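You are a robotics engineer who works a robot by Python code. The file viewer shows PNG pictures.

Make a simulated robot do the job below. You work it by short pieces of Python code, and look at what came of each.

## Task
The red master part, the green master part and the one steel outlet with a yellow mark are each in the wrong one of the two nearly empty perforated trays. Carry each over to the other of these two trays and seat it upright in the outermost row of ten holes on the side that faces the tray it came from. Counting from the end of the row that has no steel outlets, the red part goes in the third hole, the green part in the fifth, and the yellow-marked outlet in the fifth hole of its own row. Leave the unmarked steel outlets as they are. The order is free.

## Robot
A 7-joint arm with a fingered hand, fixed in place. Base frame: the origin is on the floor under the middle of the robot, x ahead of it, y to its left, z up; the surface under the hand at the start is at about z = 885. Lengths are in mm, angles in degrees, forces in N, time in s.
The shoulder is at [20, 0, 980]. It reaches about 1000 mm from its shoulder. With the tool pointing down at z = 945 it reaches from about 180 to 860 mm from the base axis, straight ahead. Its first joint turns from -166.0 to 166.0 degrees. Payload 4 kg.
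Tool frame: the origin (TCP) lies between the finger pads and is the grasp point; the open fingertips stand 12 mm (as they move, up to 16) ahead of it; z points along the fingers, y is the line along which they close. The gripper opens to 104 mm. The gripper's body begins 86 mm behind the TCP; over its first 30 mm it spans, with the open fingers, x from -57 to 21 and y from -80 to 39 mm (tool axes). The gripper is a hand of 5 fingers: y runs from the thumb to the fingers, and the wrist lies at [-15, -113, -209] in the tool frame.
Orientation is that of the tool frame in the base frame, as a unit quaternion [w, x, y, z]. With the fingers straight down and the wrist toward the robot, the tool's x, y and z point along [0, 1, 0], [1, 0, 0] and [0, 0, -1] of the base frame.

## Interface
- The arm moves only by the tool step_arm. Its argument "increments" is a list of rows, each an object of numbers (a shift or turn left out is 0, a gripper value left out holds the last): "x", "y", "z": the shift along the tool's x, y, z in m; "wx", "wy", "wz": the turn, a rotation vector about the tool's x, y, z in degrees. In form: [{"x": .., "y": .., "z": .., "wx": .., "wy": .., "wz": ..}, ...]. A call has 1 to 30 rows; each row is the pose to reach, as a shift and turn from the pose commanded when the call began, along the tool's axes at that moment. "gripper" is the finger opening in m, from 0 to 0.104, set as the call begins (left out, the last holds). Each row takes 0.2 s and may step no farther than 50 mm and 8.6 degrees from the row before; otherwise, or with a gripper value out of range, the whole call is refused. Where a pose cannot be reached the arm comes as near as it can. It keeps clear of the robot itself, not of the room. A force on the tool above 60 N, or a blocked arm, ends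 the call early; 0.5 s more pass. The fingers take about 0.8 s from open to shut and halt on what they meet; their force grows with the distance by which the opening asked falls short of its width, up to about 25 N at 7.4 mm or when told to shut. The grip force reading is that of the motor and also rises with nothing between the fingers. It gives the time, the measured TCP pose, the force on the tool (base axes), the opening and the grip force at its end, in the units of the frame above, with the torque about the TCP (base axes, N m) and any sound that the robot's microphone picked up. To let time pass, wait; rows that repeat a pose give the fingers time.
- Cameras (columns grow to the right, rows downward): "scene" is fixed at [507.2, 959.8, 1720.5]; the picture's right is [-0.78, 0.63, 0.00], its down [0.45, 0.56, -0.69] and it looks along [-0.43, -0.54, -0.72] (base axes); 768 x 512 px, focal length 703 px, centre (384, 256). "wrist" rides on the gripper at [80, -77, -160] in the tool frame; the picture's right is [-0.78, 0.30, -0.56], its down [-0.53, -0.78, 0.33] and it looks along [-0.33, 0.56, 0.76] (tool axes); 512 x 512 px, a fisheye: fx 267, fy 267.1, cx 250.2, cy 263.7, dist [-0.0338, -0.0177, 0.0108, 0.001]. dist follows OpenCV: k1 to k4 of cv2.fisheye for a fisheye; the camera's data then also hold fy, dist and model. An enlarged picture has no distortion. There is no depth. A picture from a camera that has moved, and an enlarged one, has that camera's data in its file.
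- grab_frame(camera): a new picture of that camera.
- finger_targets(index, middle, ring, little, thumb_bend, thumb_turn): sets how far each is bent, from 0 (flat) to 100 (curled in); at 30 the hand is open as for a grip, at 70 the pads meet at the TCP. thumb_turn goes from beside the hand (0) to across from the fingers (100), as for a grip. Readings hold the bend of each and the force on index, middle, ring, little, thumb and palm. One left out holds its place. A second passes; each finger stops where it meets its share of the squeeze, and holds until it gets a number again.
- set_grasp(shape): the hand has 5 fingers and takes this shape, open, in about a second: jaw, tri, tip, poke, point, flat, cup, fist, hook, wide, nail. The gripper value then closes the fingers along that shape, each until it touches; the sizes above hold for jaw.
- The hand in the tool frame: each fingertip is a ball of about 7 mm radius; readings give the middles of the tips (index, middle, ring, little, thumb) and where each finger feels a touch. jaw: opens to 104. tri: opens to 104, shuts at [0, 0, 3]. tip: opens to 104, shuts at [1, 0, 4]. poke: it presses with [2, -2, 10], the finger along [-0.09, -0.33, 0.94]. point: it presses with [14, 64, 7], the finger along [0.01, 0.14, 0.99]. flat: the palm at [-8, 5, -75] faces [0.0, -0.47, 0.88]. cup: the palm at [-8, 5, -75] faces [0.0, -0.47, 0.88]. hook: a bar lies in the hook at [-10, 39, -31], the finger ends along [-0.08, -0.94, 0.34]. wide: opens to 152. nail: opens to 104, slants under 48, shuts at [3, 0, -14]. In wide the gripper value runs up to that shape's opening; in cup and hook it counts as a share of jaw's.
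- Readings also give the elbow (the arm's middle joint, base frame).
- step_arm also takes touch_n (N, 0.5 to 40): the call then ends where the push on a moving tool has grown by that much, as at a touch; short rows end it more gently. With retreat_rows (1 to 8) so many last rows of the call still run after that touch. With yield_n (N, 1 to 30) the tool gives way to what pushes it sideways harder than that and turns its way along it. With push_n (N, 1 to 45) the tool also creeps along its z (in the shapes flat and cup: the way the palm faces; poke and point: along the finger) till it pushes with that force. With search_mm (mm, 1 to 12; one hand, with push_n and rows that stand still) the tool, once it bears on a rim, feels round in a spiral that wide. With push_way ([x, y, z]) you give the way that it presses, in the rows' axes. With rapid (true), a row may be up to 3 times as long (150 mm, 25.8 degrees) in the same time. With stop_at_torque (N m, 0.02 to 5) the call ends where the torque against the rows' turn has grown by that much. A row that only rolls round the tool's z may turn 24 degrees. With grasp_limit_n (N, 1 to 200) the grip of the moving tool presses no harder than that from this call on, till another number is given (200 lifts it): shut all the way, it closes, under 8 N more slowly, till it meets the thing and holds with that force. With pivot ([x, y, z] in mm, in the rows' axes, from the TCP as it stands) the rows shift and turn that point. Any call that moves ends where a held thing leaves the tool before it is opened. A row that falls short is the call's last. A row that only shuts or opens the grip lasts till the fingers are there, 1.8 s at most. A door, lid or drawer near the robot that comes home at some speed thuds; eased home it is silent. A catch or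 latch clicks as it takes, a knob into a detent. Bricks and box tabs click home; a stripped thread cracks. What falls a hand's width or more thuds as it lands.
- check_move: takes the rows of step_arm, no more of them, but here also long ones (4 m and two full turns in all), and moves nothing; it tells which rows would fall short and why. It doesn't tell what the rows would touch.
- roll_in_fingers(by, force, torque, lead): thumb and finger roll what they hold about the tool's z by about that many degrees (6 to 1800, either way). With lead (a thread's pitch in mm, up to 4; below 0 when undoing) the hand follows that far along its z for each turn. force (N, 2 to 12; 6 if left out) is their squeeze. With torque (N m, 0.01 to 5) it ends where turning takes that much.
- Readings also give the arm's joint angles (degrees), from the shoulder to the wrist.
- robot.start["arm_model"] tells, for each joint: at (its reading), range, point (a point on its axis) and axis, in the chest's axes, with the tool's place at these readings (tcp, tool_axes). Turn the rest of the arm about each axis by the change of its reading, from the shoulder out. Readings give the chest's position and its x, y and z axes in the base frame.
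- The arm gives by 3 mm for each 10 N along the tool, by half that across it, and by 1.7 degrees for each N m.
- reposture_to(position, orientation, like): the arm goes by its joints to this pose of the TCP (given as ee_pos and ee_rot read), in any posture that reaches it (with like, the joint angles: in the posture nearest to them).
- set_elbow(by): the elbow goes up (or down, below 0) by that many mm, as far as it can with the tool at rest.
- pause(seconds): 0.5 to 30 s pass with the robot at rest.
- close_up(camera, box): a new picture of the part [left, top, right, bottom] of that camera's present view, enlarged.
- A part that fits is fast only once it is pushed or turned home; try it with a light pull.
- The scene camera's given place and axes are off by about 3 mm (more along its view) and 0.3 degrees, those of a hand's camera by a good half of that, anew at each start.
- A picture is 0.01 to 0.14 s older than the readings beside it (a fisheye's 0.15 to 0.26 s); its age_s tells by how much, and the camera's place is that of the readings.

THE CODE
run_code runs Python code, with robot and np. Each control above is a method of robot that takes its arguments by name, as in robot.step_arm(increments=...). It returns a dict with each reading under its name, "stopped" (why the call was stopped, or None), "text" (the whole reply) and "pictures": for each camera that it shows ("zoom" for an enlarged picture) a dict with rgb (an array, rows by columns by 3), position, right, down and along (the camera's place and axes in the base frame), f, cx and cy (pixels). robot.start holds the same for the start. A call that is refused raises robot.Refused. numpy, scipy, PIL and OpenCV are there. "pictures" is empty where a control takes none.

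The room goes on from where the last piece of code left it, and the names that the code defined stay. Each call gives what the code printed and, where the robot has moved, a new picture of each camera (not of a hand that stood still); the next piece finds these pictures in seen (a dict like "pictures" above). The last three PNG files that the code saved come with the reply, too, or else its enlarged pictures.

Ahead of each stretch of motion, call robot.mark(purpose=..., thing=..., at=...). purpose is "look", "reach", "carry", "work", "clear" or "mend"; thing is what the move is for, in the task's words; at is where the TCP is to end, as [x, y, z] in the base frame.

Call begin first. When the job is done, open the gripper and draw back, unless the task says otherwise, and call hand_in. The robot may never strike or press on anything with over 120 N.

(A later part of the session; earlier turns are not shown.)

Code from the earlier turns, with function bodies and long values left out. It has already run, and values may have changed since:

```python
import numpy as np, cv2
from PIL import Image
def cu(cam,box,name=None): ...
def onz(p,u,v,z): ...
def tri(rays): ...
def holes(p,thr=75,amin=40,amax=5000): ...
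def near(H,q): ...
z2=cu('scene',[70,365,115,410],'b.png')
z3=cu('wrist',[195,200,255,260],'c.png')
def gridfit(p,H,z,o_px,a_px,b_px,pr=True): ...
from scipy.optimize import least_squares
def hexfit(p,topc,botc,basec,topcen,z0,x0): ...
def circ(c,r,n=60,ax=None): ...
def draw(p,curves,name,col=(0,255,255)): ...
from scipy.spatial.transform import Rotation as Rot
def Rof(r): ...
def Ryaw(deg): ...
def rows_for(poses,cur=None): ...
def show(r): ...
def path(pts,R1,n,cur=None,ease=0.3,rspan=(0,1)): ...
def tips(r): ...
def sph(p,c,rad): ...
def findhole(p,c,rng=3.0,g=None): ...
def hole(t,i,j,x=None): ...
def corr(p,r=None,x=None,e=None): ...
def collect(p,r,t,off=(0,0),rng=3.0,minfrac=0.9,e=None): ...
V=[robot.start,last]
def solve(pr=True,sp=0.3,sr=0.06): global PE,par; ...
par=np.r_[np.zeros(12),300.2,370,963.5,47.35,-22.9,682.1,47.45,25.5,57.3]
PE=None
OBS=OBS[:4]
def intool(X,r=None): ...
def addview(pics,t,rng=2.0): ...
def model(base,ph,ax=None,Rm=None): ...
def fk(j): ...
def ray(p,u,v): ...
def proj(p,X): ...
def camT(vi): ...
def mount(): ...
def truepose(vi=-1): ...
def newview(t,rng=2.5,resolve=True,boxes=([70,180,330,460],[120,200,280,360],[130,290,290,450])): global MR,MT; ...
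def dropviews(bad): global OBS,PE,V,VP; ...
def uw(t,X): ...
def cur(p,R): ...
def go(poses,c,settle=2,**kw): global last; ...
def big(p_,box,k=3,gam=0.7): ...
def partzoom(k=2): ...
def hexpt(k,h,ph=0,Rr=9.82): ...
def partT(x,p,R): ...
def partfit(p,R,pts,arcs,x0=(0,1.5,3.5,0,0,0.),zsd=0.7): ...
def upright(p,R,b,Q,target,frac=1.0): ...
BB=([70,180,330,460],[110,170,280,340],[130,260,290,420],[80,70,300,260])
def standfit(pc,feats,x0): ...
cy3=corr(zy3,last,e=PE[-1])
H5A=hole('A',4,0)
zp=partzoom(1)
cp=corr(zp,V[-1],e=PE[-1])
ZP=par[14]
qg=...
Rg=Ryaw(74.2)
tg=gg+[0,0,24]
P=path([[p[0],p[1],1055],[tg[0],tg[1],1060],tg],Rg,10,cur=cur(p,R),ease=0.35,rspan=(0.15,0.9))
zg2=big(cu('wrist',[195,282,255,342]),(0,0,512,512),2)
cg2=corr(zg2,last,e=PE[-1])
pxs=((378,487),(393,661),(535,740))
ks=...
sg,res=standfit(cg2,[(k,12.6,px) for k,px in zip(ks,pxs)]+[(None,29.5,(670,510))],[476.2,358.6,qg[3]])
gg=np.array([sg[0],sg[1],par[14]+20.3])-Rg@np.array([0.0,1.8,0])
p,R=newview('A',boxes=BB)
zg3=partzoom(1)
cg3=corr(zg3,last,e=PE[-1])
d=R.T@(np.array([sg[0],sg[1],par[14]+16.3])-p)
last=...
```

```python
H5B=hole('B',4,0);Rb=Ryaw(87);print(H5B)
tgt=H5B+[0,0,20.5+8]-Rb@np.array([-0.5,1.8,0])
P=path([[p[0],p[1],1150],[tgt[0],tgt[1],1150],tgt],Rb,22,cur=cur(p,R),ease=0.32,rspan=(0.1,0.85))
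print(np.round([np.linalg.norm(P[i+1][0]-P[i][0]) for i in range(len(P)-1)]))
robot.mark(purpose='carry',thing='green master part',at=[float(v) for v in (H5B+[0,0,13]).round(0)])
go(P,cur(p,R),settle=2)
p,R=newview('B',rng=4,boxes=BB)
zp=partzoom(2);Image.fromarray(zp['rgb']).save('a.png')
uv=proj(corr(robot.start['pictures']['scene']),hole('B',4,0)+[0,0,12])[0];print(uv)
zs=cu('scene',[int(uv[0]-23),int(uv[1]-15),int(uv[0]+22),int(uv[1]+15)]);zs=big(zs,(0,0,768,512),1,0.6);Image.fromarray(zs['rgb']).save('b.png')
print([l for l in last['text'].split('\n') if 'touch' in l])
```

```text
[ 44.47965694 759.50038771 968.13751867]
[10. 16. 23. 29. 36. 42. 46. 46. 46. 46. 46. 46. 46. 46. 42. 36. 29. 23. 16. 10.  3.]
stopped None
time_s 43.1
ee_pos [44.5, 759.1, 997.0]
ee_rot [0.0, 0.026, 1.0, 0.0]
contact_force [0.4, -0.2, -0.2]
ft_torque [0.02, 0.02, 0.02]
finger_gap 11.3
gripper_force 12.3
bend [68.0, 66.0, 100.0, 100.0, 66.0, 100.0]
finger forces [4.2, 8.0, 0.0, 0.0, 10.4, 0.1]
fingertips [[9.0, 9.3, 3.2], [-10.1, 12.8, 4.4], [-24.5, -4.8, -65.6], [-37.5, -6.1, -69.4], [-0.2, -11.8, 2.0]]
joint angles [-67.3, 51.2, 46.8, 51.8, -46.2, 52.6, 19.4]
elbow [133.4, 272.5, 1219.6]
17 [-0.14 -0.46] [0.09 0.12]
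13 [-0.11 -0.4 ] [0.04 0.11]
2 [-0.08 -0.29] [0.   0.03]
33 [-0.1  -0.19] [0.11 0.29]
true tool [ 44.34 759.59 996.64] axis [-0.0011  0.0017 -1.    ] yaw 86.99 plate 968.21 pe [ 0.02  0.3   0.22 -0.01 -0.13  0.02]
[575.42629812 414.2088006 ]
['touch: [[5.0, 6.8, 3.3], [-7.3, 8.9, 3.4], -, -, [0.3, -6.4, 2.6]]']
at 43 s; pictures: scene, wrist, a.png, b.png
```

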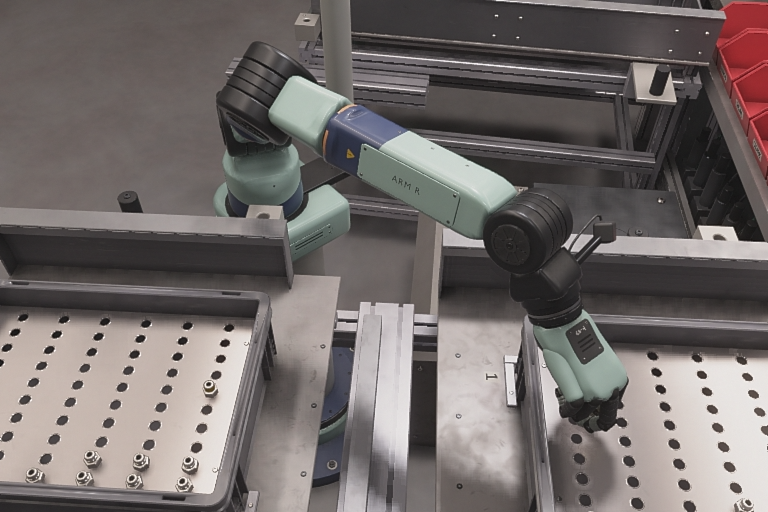

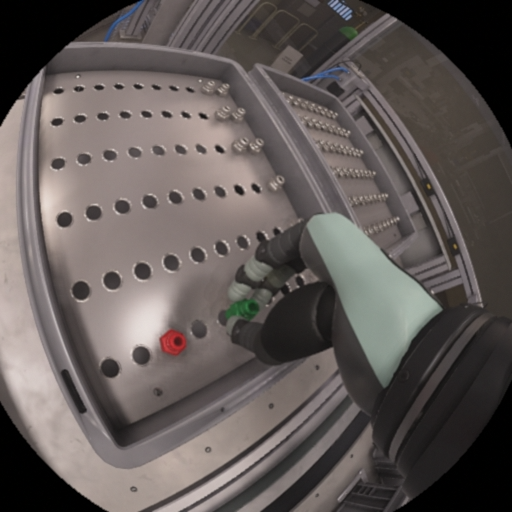

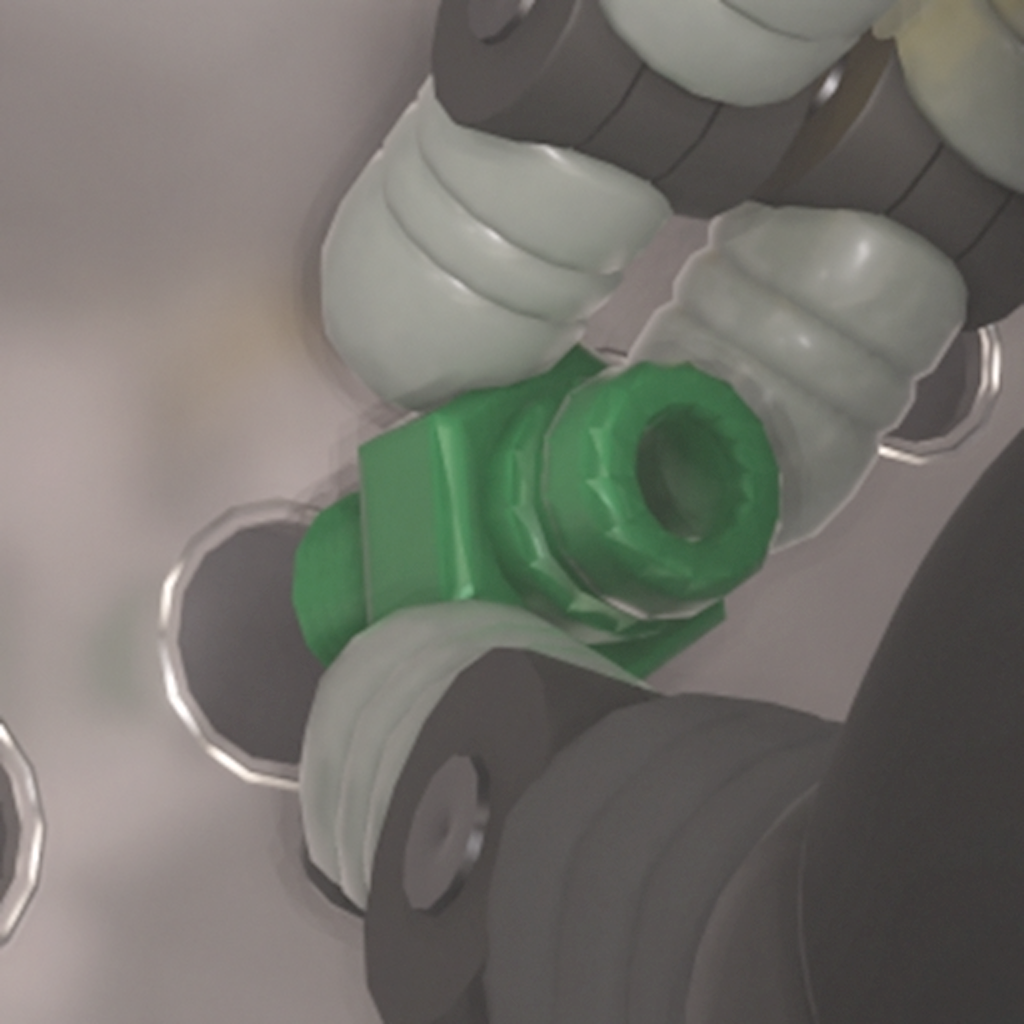

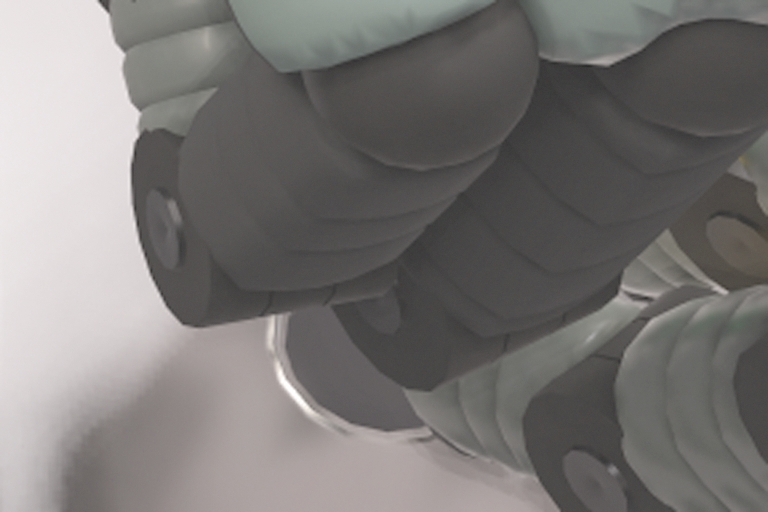

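```python
cp=corr(zp,last,e=PE[-1]);csn=corr(zs)
pts=[(cp,hexpt(0,12.6),(359,447)),(cp,hexpt(1,12.6),(367,630)),(cp,hexpt(0,19.3),(433,412)),(cp,hexpt(-1,19.3),(578,344)),(cp,hexpt(3,19.3),(724,616)),(cp,np.array([0,0,29.5]),(692,473))]
arcs=[(cp,(0.8,5.7),[(318,518),(298,555),(294,595),(305,632),(325,662)]),(cp,(28.2,6.2),[(690,365),(735,390),(768,440),(779,495),(770,550)])]
H5B=hole('B',4,0)
for z0 in(2.5,3.5,4.7):
    x,res=partfit(p,R,pts,arcs,x0=(-0.5,1.8,z0,0,0,0),zsd=0.05);b,Q=partT(x,p,R)
    print(x.round(2),'cost',(res**2).sum().round(1),'stem end rel hole',(b-H5B).round(2),'axis',Q[:,2].round(3))
x,res=partfit(p,R,pts,arcs,x0=(-0.5,1.8,3.8,0,0,0),zsd=0.3);b,Q=partT(x,p,R);print(x.round(2),res.round(1))
draw(cp,model(b,0,Rm=Q)+[circ(H5B,6.75),circ(H5B,7.8)],'a.png');draw(csn,model(b,0,Rm=Q)+[circ(H5B,6.75)],'b.png')
```

```text
[-0.45  1.31  2.5   1.59  0.34  5.41] cost 36.8 stem end rel hole [0.21 1.02 9.64] axis [0.01  0.025 1.   ]
[-0.93  1.81  3.5   1.93  0.61  5.37] cost 35.2 stem end rel hole [0.63 1.4  8.64] axis [0.015 0.031 0.999]
[-1.51  2.4   4.7   2.33  0.94  5.33] cost 36.0 stem end rel hole [1.13 1.86 7.45] axis [0.021 0.037 0.999]
[-1.08  1.95  3.8   2.03  0.7   5.36] [ 1.1 -1.2  1.1  0.8 -0.1 -0.1 -3.3 -2.8 -1.4  2.6  0.9  0.4 -0.2 -0.5 -0.8 -0.3  0.3  0.5 -0.4 -0.3  0.2  0.4 -0.3  0.1 -0.   0.1  0.   0.4]
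at 43 s; pictures: a.png, b.png
```

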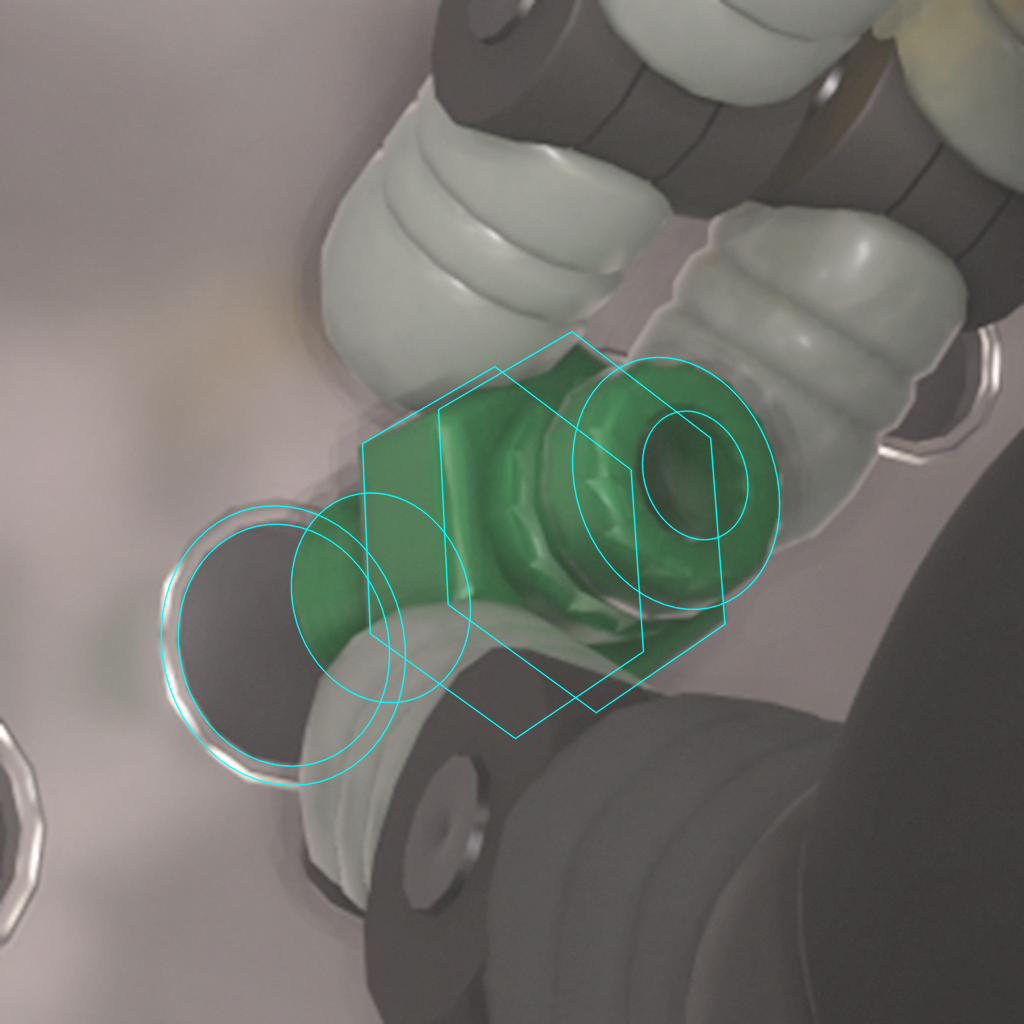

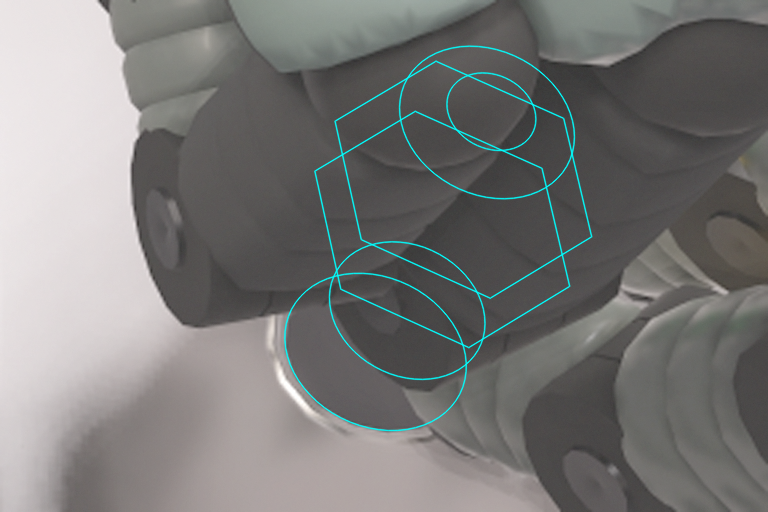

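```python
dxy=(H5B-b)*[1,1,0]+np.array([-0.45,0,0]);print(dxy)
poses=[(p+dxy*s-np.array([0,0,dz]),R) for s,dz in((0.7,1.5),(1,4),(1,6.3),(1,8),(1,9.7),(1,11.5),(1,13.4),(1,15),(1,15.9))]
go(poses,cur(p,R),settle=1,touch_n=3)
p,R=newview('B',boxes=BB)
zp=partzoom();cp=corr(zp,last,e=PE[-1])
b,Q=partT(x,p,R);H5B=hole('B',4,0);print('stem end rel hole',b-H5B,'axis',Q[:,2])
print('tips above plate',(p+np.array(last['fingertips'])@R.T)[:,2]-par[14])
draw(cp,model(b,0,Rm=Q)+[circ(H5B,6.75)],'a.png')
```

```text
[-1.2004898  -1.51583724  0.        ]
stopped stopped in row 8: the force on the tool changed by as much as was asked; the commanded pose now lies on the row's line, as far along as the tool got
time_s 45.2
ee_pos [43.5, 756.7, 986.5]
ee_rot [0.0, 0.026, 1.0, 0.0]
contact_force [-0.5, 0.3, 0.5]
ft_torque [-0.02, -0.01, -0.02]
finger_gap 11.2
gripper_force 12.0
bend [68.0, 66.0, 100.0, 100.0, 66.0, 100.0]
finger forces [4.2, 8.1, 0.0, 0.0, 10.3, 0.1]
fingertips [[9.0, 9.3, 3.2], [-10.1, 12.8, 4.4], [-24.5, -4.8, -65.6], [-37.5, -6.1, -69.4], [-0.2, -11.8, 2.0]]
joint angles [-67.0, 51.2, 46.3, 53.6, -46.4, 51.1, 20.2]
elbow [137.7, 273.5, 1218.0]
19 [-0.05  0.38] [0.15 0.16]
14 [0.   0.58] [0.14 0.18]
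2 [0.17 0.31] [0.   0.05]
34 [-0.24  0.69] [0.25 0.24]
true tool [ 44.11 757.47 986.21] axis [-0.0008  0.001  -1.    ] yaw 86.96 plate 968.22 pe [ 0.03 -0.13 -0.49  0.   -0.03 -0.04]
stem end rel hole [ 0.53928309 -0.62634081 -2.08847557] axis [0.01642895 0.03295085 0.99932194]
tips above plate [14.81241864 13.59909273 83.56940542 87.35676911 15.9839539 ]
at 45 s; pictures: scene, wrist, a.png
```

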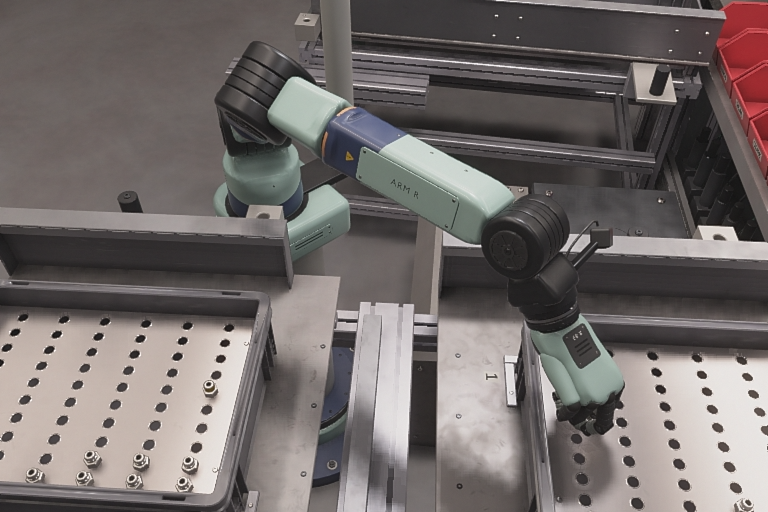

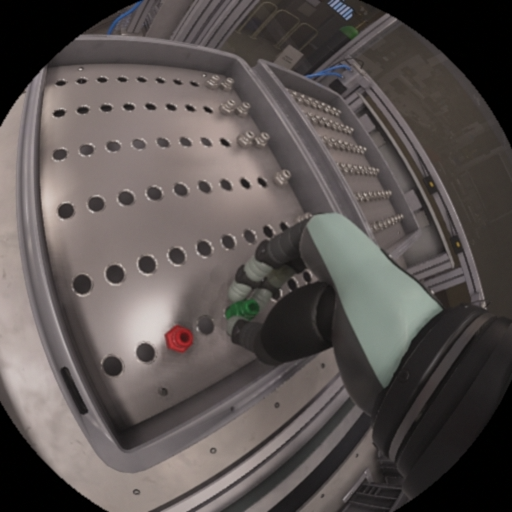

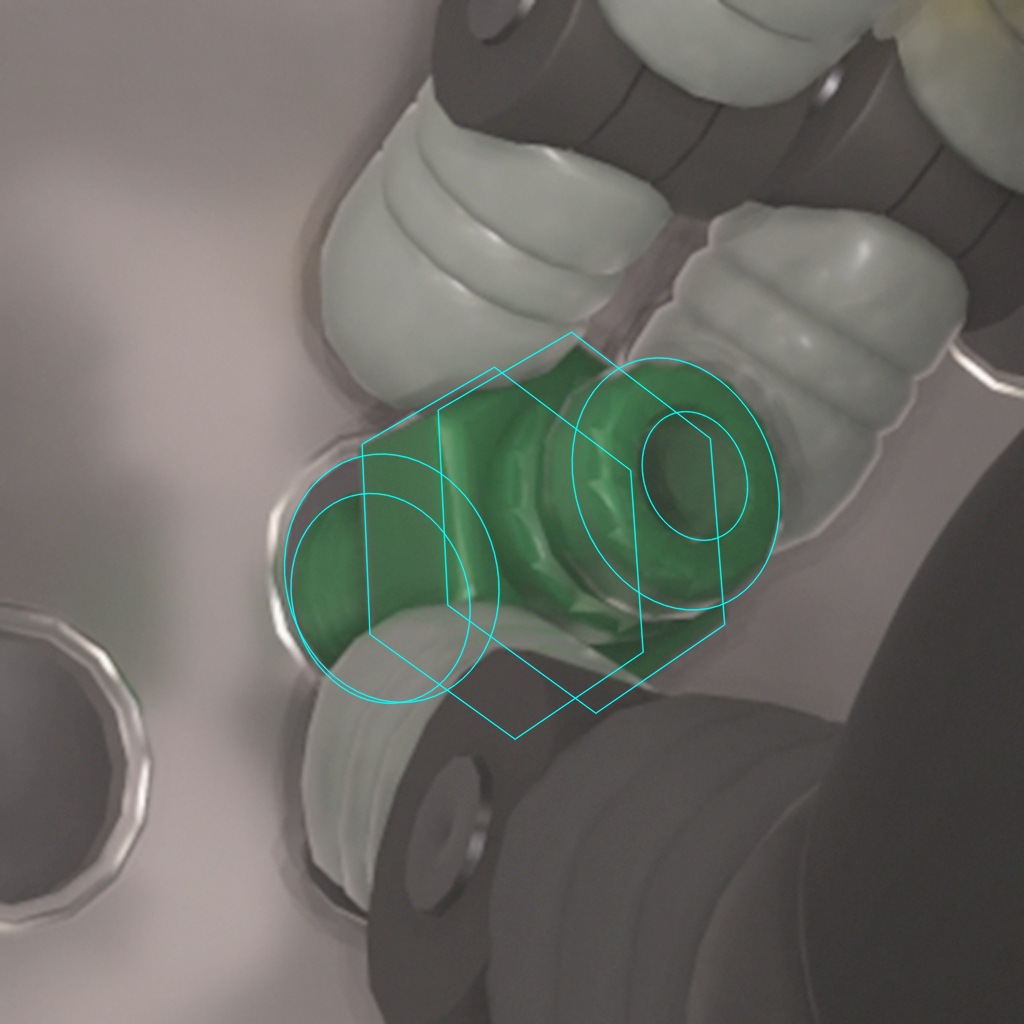

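```python
dxy=np.array([-0.15,1.15,0])
poses=[(p+dxy*s-np.array([0,0,dz]),R) for s,dz in((0.8,-0.5),(1,-0.3),(1,0.7),(1,2),(1,3.4),(1,4.7),(1,5.5))]
go(poses,cur(p,R),settle=1,touch_n=3)
p,R=newview('B',boxes=BB)
zp=partzoom();cp=corr(zp,last,e=PE[-1])
b,Q=partT(x,p,R);H5B=hole('B',4,0);print('stem end rel hole',b-H5B,'axis',Q[:,2])
print('tips above plate',(p+np.array(last['fingertips'])@R.T)[:,2]-par[14])
draw(cp,model(b,0,Rm=Q)+[circ(H5B,6.75)],'a.png')
```

```text
stopped None
time_s 46.9
ee_pos [44.0, 758.5, 981.3]
ee_rot [0.0, 0.026, 1.0, 0.001]
contact_force [-0.2, 0.4, -0.4]
ft_torque [0.01, 0.02, -0.01]
finger_gap 11.3
gripper_force 11.5
bend [68.0, 67.0, 100.0, 100.0, 65.0, 100.0]
finger forces [4.9, 8.7, 0.0, 0.0, 10.4, 0.0]
fingertips [[8.4, 10.0, 3.1], [-10.9, 12.0, 2.8], [-24.5, -4.8, -65.6], [-37.5, -6.1, -69.4], [-0.3, -12.7, 1.6]]
joint angles [-67.1, 51.5, 46.0, 53.7, -46.5, 50.6, 20.4]
elbow [137.8, 273.2, 1218.3]
19 [-0.04  0.96] [0.16 0.1 ]
14 [0.04 1.08] [0.07 0.14]
2 [0.03 1.  ] [0.05 0.04]
34 [-0.02  1.24] [0.13 0.28]
true tool [ 43.65 759.01 981.85] axis [-0.0006  0.002  -1.    ] yaw 86.98 plate 968.08 pe [-0.03 -0.82  0.05 -0.1  -0.02  0.  ]
stem end rel hole [ 0.10715457  0.83796495 -6.31927296] axis [0.01621464 0.03201131 0.99935597]
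tips above plate [10.68855899 10.97847821 79.33622469 83.12433797 12.13863952]
at 47 s; pictures: scene, wrist, a.png
```

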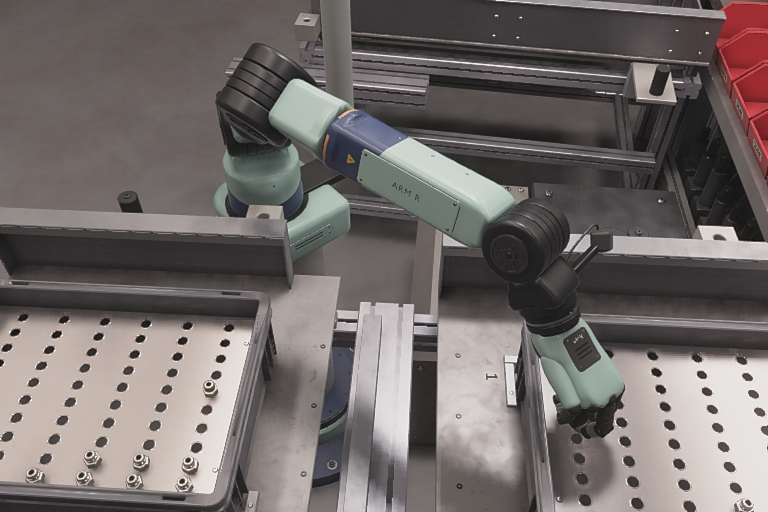

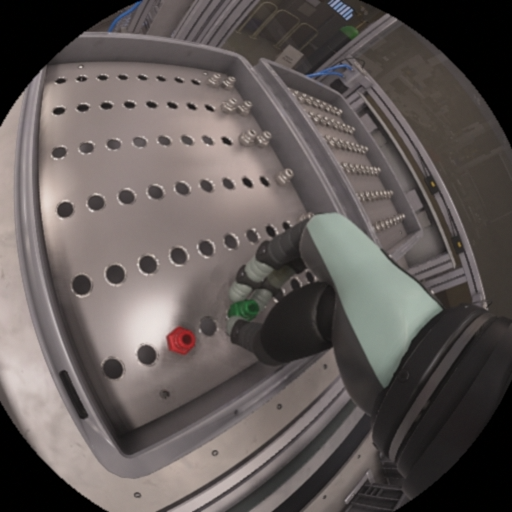

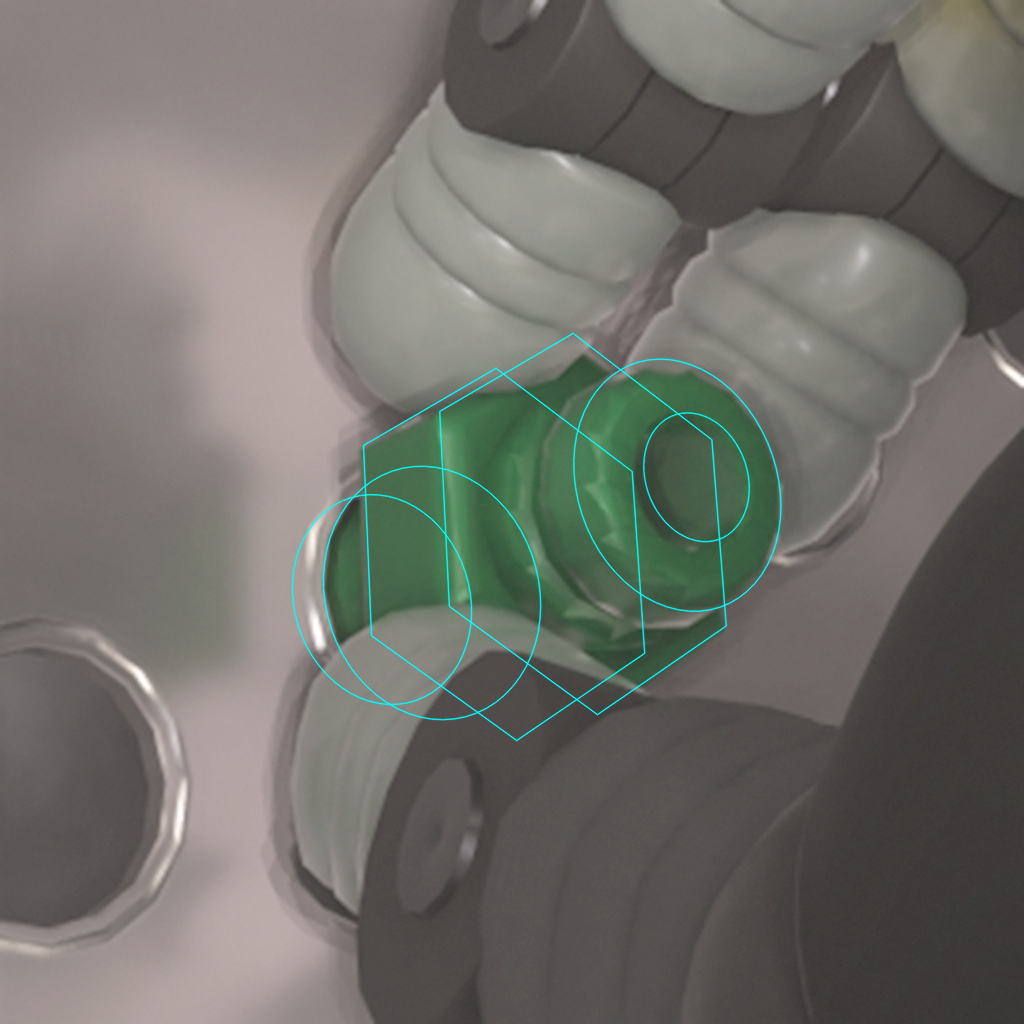

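```python
robot.mark(purpose='clear',thing='green master part',at=[80.,640.,1180.])
last=robot.step_arm(increments=[{},{}],gripper=0.029); show(last)
zp=partzoom(1);cp=corr(zp,V[-1],e=PE[-1]);draw(cp,model(H5B-[0,0,12.5],np.radians(-8)),'a.png')
```

```text
stopped None
time_s 48.4
ee_pos [43.9, 758.5, 981.5]
ee_rot [0.0, 0.026, 1.0, 0.0]
contact_force [-0.3, -0.2, -0.2]
ft_torque [-0.01, 0.0, -0.01]
finger_gap 29.3
gripper_force 0.0
bend [59.0, 59.0, 95.0, 96.0, 59.0, 100.0]
finger forces [0.0, 0.0, 0.1, 0.0, 0.1, 0.0]
fingertips [[8.9, 21.4, 3.8], [-9.3, 20.6, 4.4], [-25.5, -7.2, -55.7], [-36.1, -7.9, -62.7], [-0.2, -23.1, 3.2]]
joint angles [-67.1, 51.5, 46.0, 53.7, -46.5, 50.6, 20.4]
elbow [137.8, 273.2, 1218.3]
at 48 s; pictures: scene, wrist, a.png
```

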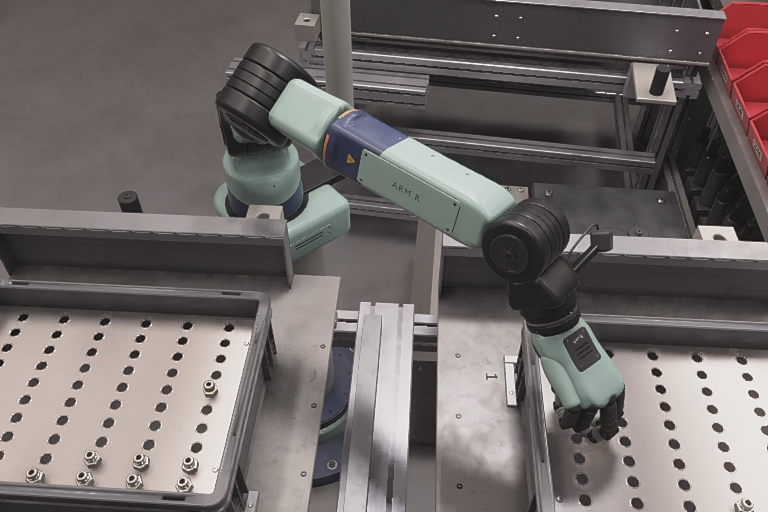

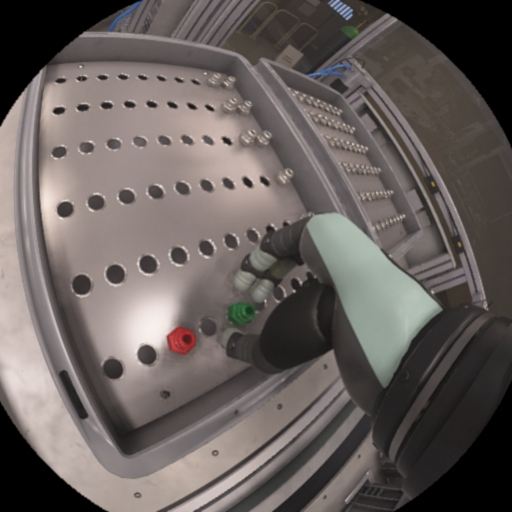

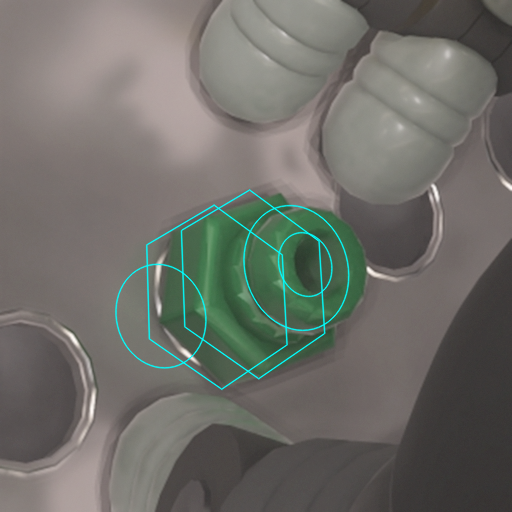

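```python
zp=big(cu('wrist',[220,293,262,335]),(0,0,512,512),2);Image.fromarray(zp['rgb']).save('a.png')
zr2=big(cu('wrist',[160,320,202,362]),(0,0,512,512),1);Image.fromarray(zr2['rgb']).save('b.png')
zs=big(cu('scene',[555,400,615,440]),(0,0,768,512),1,0.6);Image.fromarray(zs['rgb']).save('c.png')
print(zp['age_s'],last['text'])
```

```text
0.207 time_s: 48.4
ee_pos: [43.9, 758.5, 981.5]
ee_rot: [0.0, 0.026, 1.0, 0.0]
contact_force: [-0.3, -0.2, -0.2]
mean force: [0.19, 0.08, -0.23]
ft_torque: [-0.01, 0.0, -0.01]
finger_gap: 29.3
gripper_force: 0.0
shape: tri
bend: [59.0, 59.0, 95.0, 96.0, 59.0, 100.0]
finger forces: [0.0, 0.0, 0.1, 0.0, 0.1, 0.0]
fingertips: [[8.9, 21.4, 3.8], [-9.3, 20.6, 4.4], [-25.5, -7.2, -55.7], [-36.1, -7.9, -62.7], [-0.2, -23.1, 3.2]]
joint angles: [-67.1, 51.5, 46.0, 53.7, -46.5, 50.6, 20.4]
elbow: [137.8, 273.2, 1218.3]
joints allow a turn about the tool's z of: [70.0, -60.0]
chest position: [0.3, -0.1, 979.1]
chest axes: [[1.0, 0.0, 0.0], [0.0, 1.0, 0.0], [0.0, 0.0, 1.0]]
at 48 s; pictures: a.png, b.png, c.png
```

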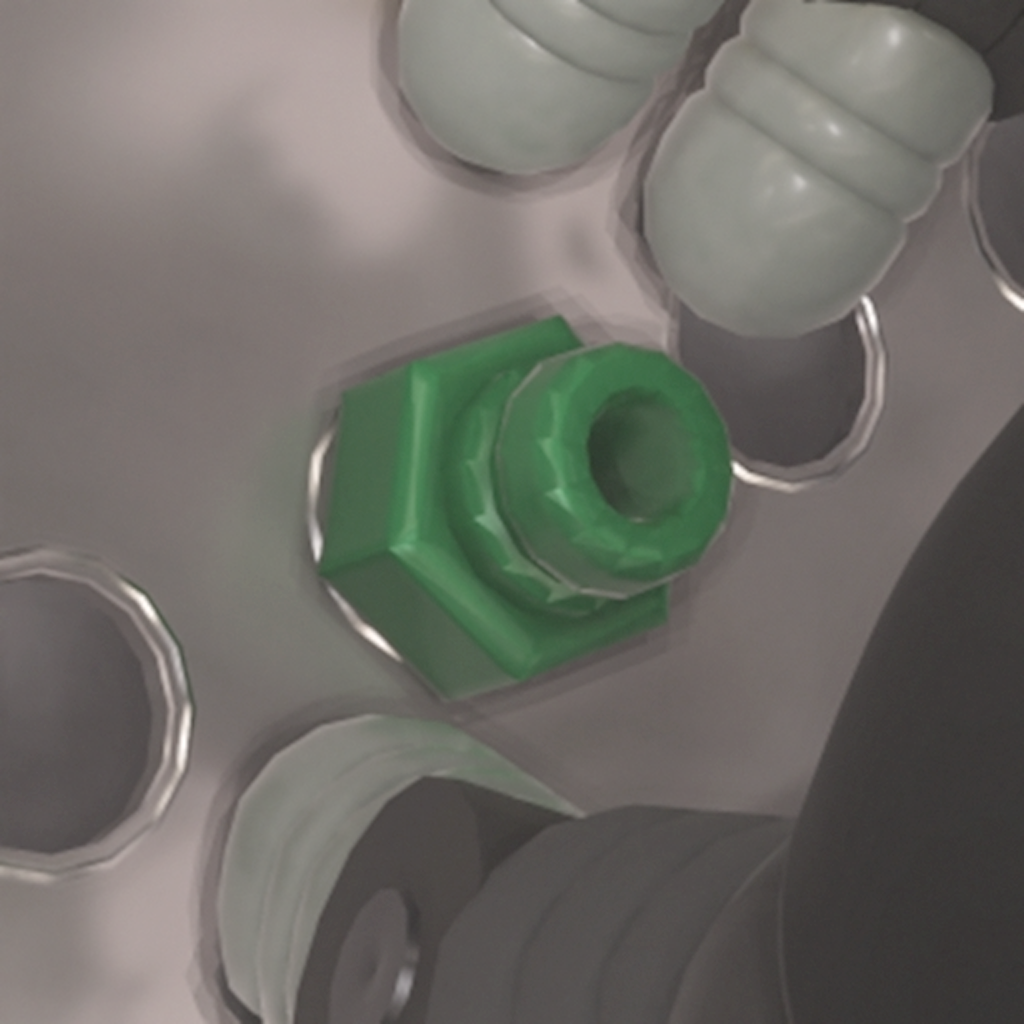

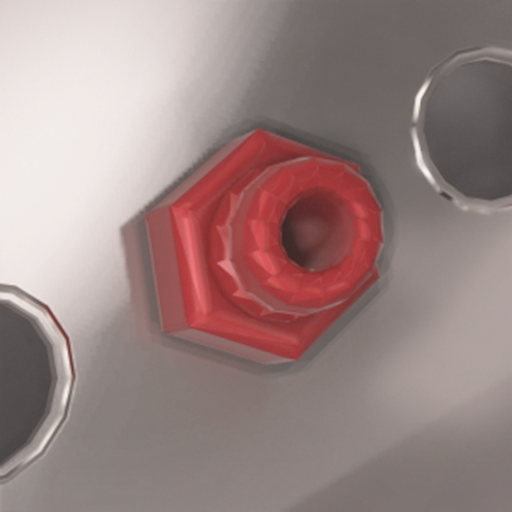

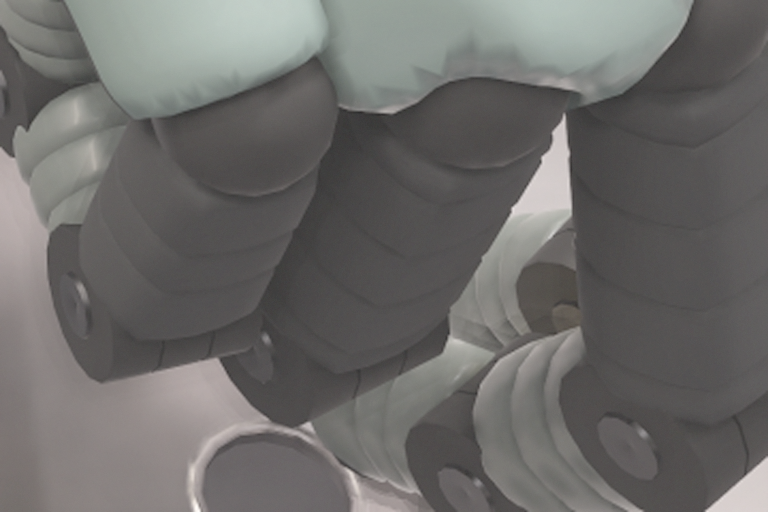

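```python
cp=corr(zp,V[-1],e=PE[-1])
def freefit(feats,H,ph0,zfix=None):
    def f(x):
        Q=Rot.from_rotvec([x[3],x[4],0],degrees=True).as_matrix();b=H+[x[0],x[1],(x[2] if zfix is None else zfix)-12.6]
        r=[]
        for pc,k,h,px in feats:
            m=hexpt(k,h,np.radians(x[5])) if k is not None else np.array([0,0,h]);m=Q@(m-[0,0,12.6])+[0,0,12.6]
            r+=list((proj(pc,b+m)[0]-px)*np.dot(b-pc['position'],pc['along'])/pc['f'])
        return np.r_[r,x[2]*1e-4]
    s=least_squares(f,[0,0,0,0,0,ph0]);return s.x.round(2),s.fun.std().round(2)
ph=-18
def kof(pc,H,px,h,ph): return int(np.argmin([np.linalg.norm(proj(pc,H+hexpt(k,h-12.6,np.radians(ph)))[0]-px) for k in range(6)]))
fe=[(cp,kof(cp,H5B+[1.5,1.5,0],px,h,ph),h,px) for px,h in(((341,395),12.6),((322,572),12.6),((450,698),12.6),((413,362),19.3),((393,546),19.3),((525,678),19.3),((561,316),19.3),((668,620),19.3))]+[(cp,None,29.5,(645,455))]
print([f_[1] for f_ in fe])
for zf in(0,1,2,3): print(zf,freefit(fe,H5B,ph,zf))
cr=corr(zr2,V[-1],e=PE[-1]);H3=hole('B',2,0)
print('red top',tri([ray(cr,317,229),ray(cy3,0,0)]) if False else onz(cr,317,229,par[14]+16.9)-H3)
zyy=cu('scene',[188,372,233,402]);zuu=cu('scene',[168,450,213,480])
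cyy=corr(zyy);cuu=corr(zuu)
draw(cyy,model(hole('A',4,0)-[0,0,12.6],np.radians(-38)),'a.png');draw(cuu,model(hole('A',8,0)-[0,0,12.6],np.radians(-10)),'b.png')
draw(cr,model(H3-[0,0,12.6],np.radians(-3)),'c.png')
```

```text
[3, 4, 5, 3, 4, 5, 2, 0, None]
0 (array([  2.13,   1.06,   0.  ,  -0.77,   0.13, -18.34]), np.float64(0.15))
1 (array([  1.64,   0.64,  -0.  ,  -0.69,   0.05, -18.34]), np.float64(0.15))
2 (array([  1.15,   0.22,  -0.  ,  -0.61,  -0.04, -18.33]), np.float64(0.17))
3 (array([  0.66,  -0.2 ,   0.  ,  -0.52,  -0.12, -18.33]), np.float64(0.19))
red top [-0.32217617 -0.41088724 16.9       ]
at 48 s; pictures: a.png, b.png, c.png
```

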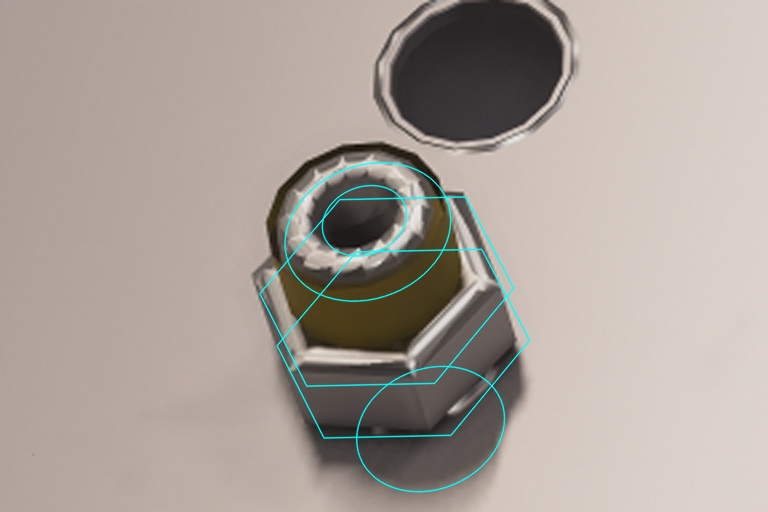

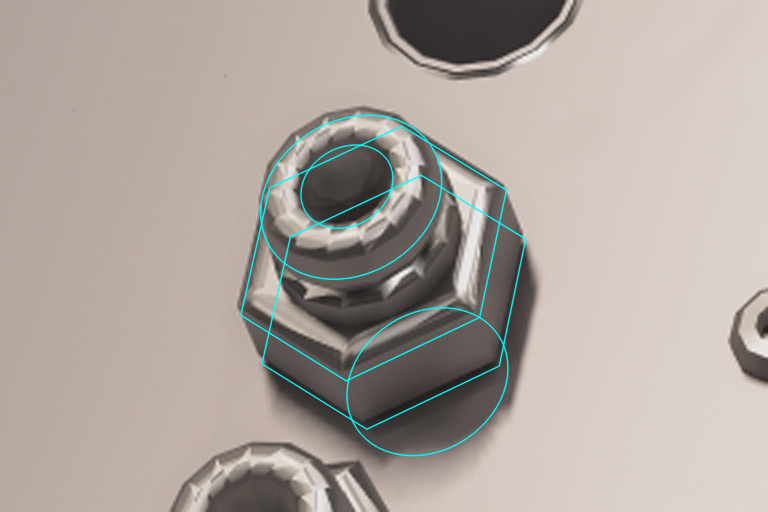

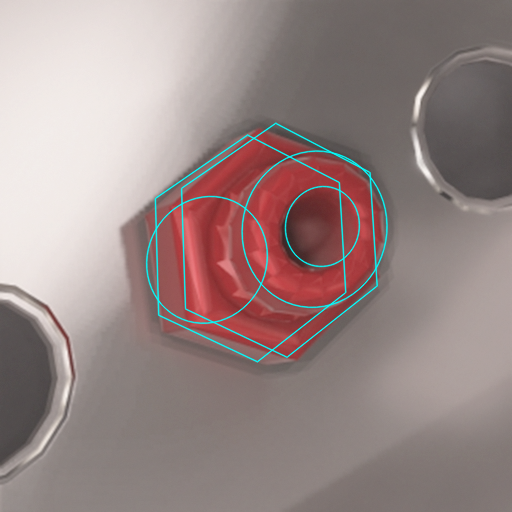

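```python
P=path([[p[0],p[1],1060],[45,715,1095]],R,7,cur=cur(p,R),ease=0.4)
print(np.round([q_[0] for q_ in P]))
go(P,cur(p,R),settle=0)
zg5=cu('scene',[553,400,598,430]);cg5=corr(zg5)
draw(cg5,model(H5B-[0,0,11.8],np.radians(-18)),'a.png')
zr5=cu('scene',[548,366,593,396]);cr5=corr(zr5)
draw(cr5,model(H3-[0,0,11.8],np.radians(3)),'b.png')
Image.fromarray(zg5['rgb']).save('c.png')
```

```text
[[  44.  759.  987.]
 [  44.  758. 1003.]
 [  44.  754. 1029.]
 [  44.  744. 1058.]
 [  45.  730. 1080.]
 [  45.  719. 1092.]
 [  45.  715. 1095.]]
stopped None
time_s 50.4
ee_pos [43.1, 715.3, 1094.1]
ee_rot [0.0, 0.026, 1.0, 0.001]
contact_force [-0.2, -0.3, -0.1]
ft_torque [0.02, -0.04, -0.04]
finger_gap 29.3
gripper_force 0.1
bend [59.0, 59.0, 95.0, 96.0, 59.0, 100.0]
finger forces [0.0, 0.0, 0.0, 0.0, 0.1, 0.0]
fingertips [[8.9, 21.4, 3.8], [-9.3, 20.6, 4.4], [-25.0, -7.1, -55.2], [-36.1, -7.9, -62.7], [-0.2, -23.1, 3.2]]
joint angles [-64.5, 42.0, 49.1, 52.5, -40.7, 60.2, 16.9]
elbow [131.3, 231.9, 1261.1]
at 50 s; pictures: scene, wrist, a.png, b.png, c.png
```

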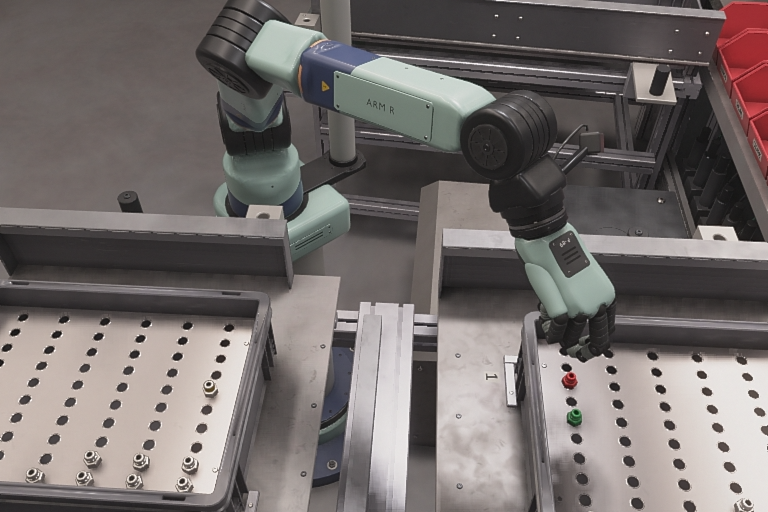

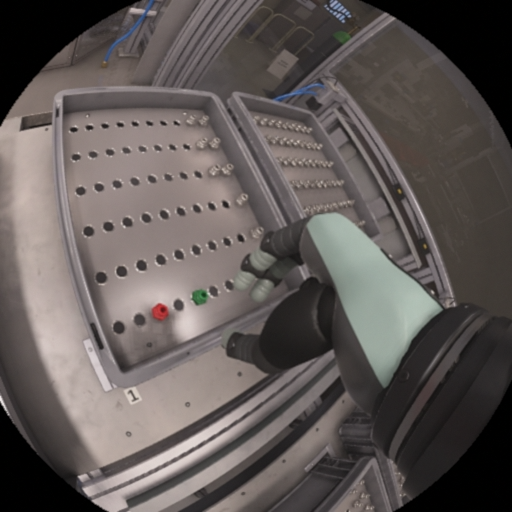

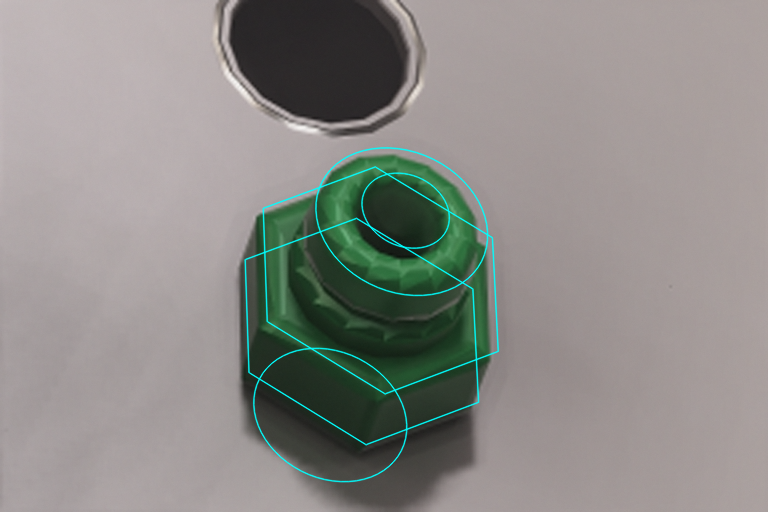

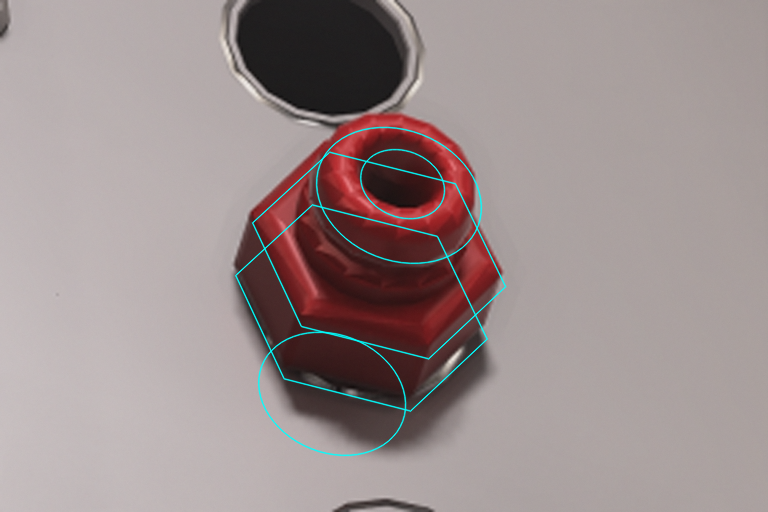

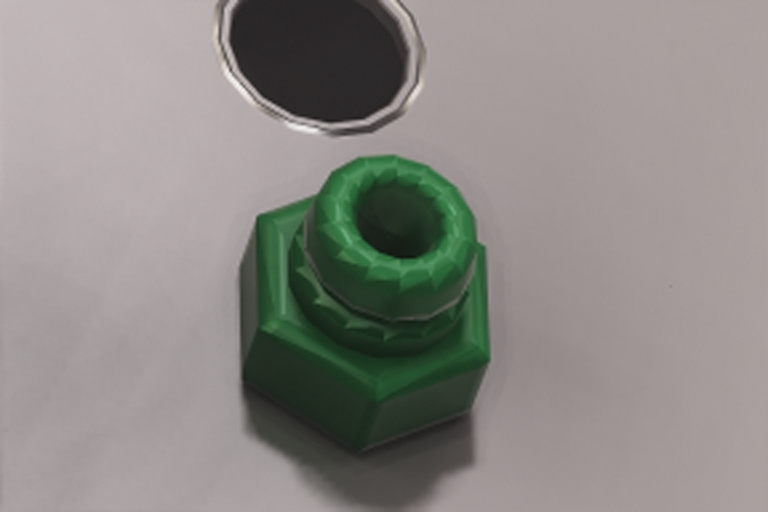

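```python
Xg,e=tri([ray(cg5,398,219),ray(cp,645,455)]);print('green',(Xg-H5B).round(2),e)
Xr,e=tri([ray(cr5,402,169),ray(cr,317,229)]);print('red',(Xr-H3).round(2),e)
# yellow and an unmarked outlet: scene + the wrist view taken over the green part
pw=[(p_,vi) for p_,vi,ob in OBS if vi is not None and abs(V[vi]['ee_pos'][0]-475.3)<0.1]
vi=pw[0][1]
c_=corr(pw[3][0],V[vi],e=PE[vi])
for nm,X0,cs_,px in(('y',hole('A',4,0),cyy,(358,210)),('u',hole('A',8,0),cuu,(346,181))):
    uv=proj(c_,X0+[0,0,10])[0];l,t=int(uv[0]-32),int(uv[1]-32)
    bb=big(c_,(l,t,l+64,t+64),8)
    o,d=ray(cs_,*px);pts_=[o+d*(par[14]+h-o[2])/d[2] for h in(17.6,)]
    draw(bb,[circ(X,3.2) for X in pts_]+[circ(X-[0,0,1.5],6.3) for X in pts_],'%s.png'%nm);print(nm,(pts_[0]-X0).round(2))
```

```text
green [ 1.31  0.37 18.21] [0.08, 0.08]
red [-0.71 -0.72 18.15] [0.02, 0.02]
y [ 0.04 -0.57 17.6 ]
u [-0.08  0.09 17.6 ]
at 50 s; pictures: y.png, u.png
```

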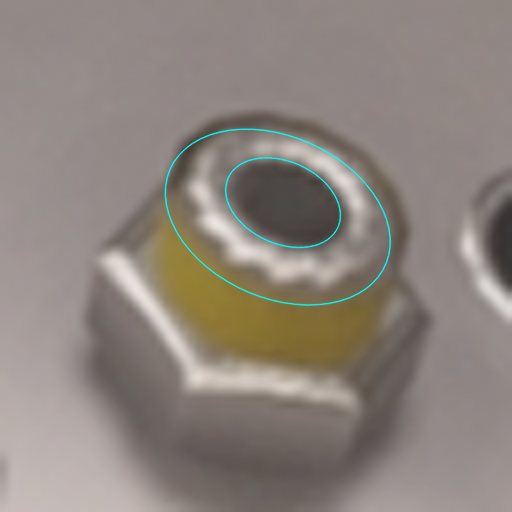

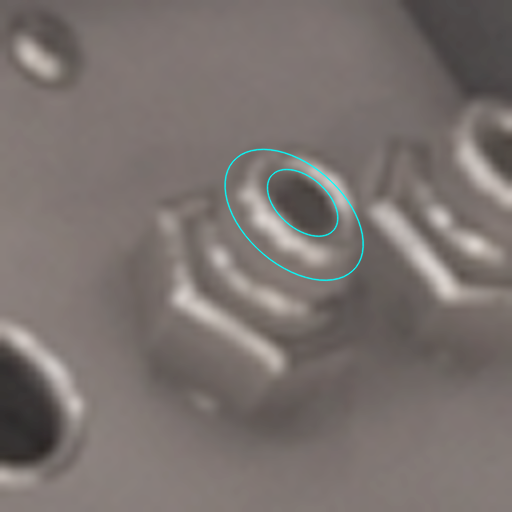

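```python
robot.mark(purpose='clear',thing='green master part',at=[70.,630.,1170.])
go(path([[70,630,1170]],Rof(last),6,ease=0.4),last,settle=0,gripper=0.104)
cu('scene',[0,280,290,512],'a.png');cu('scene',[500,300,768,512],'b.png');cu('wrist',[100,100,330,330],'c.png');
```

```text
stopped None
time_s 52.2
ee_pos [69.3, 629.3, 1169.6]
ee_rot [0.0, 0.026, 1.0, 0.001]
contact_force [0.3, -0.6, 0.2]
ft_torque [-0.02, -0.03, -0.01]
finger_gap 98.1
gripper_force 0.1
bend [30.0, 30.0, 95.0, 96.0, 34.0, 97.0]
finger forces [0.0, 0.1, 0.1, 0.0, 0.0, 0.0]
fingertips [[8.5, 57.2, 3.3], [-8.6, 59.7, 4.4], [-25.0, -7.1, -55.2], [-36.1, -7.9, -62.7], [0.0, -59.7, 1.9]]
joint angles [-50.9, 29.4, 56.4, 61.4, -32.5, 63.9, 13.1]
elbow [141.5, 143.7, 1312.8]
at 52 s; pictures: scene, wrist, a.png, b.png, c.png
```

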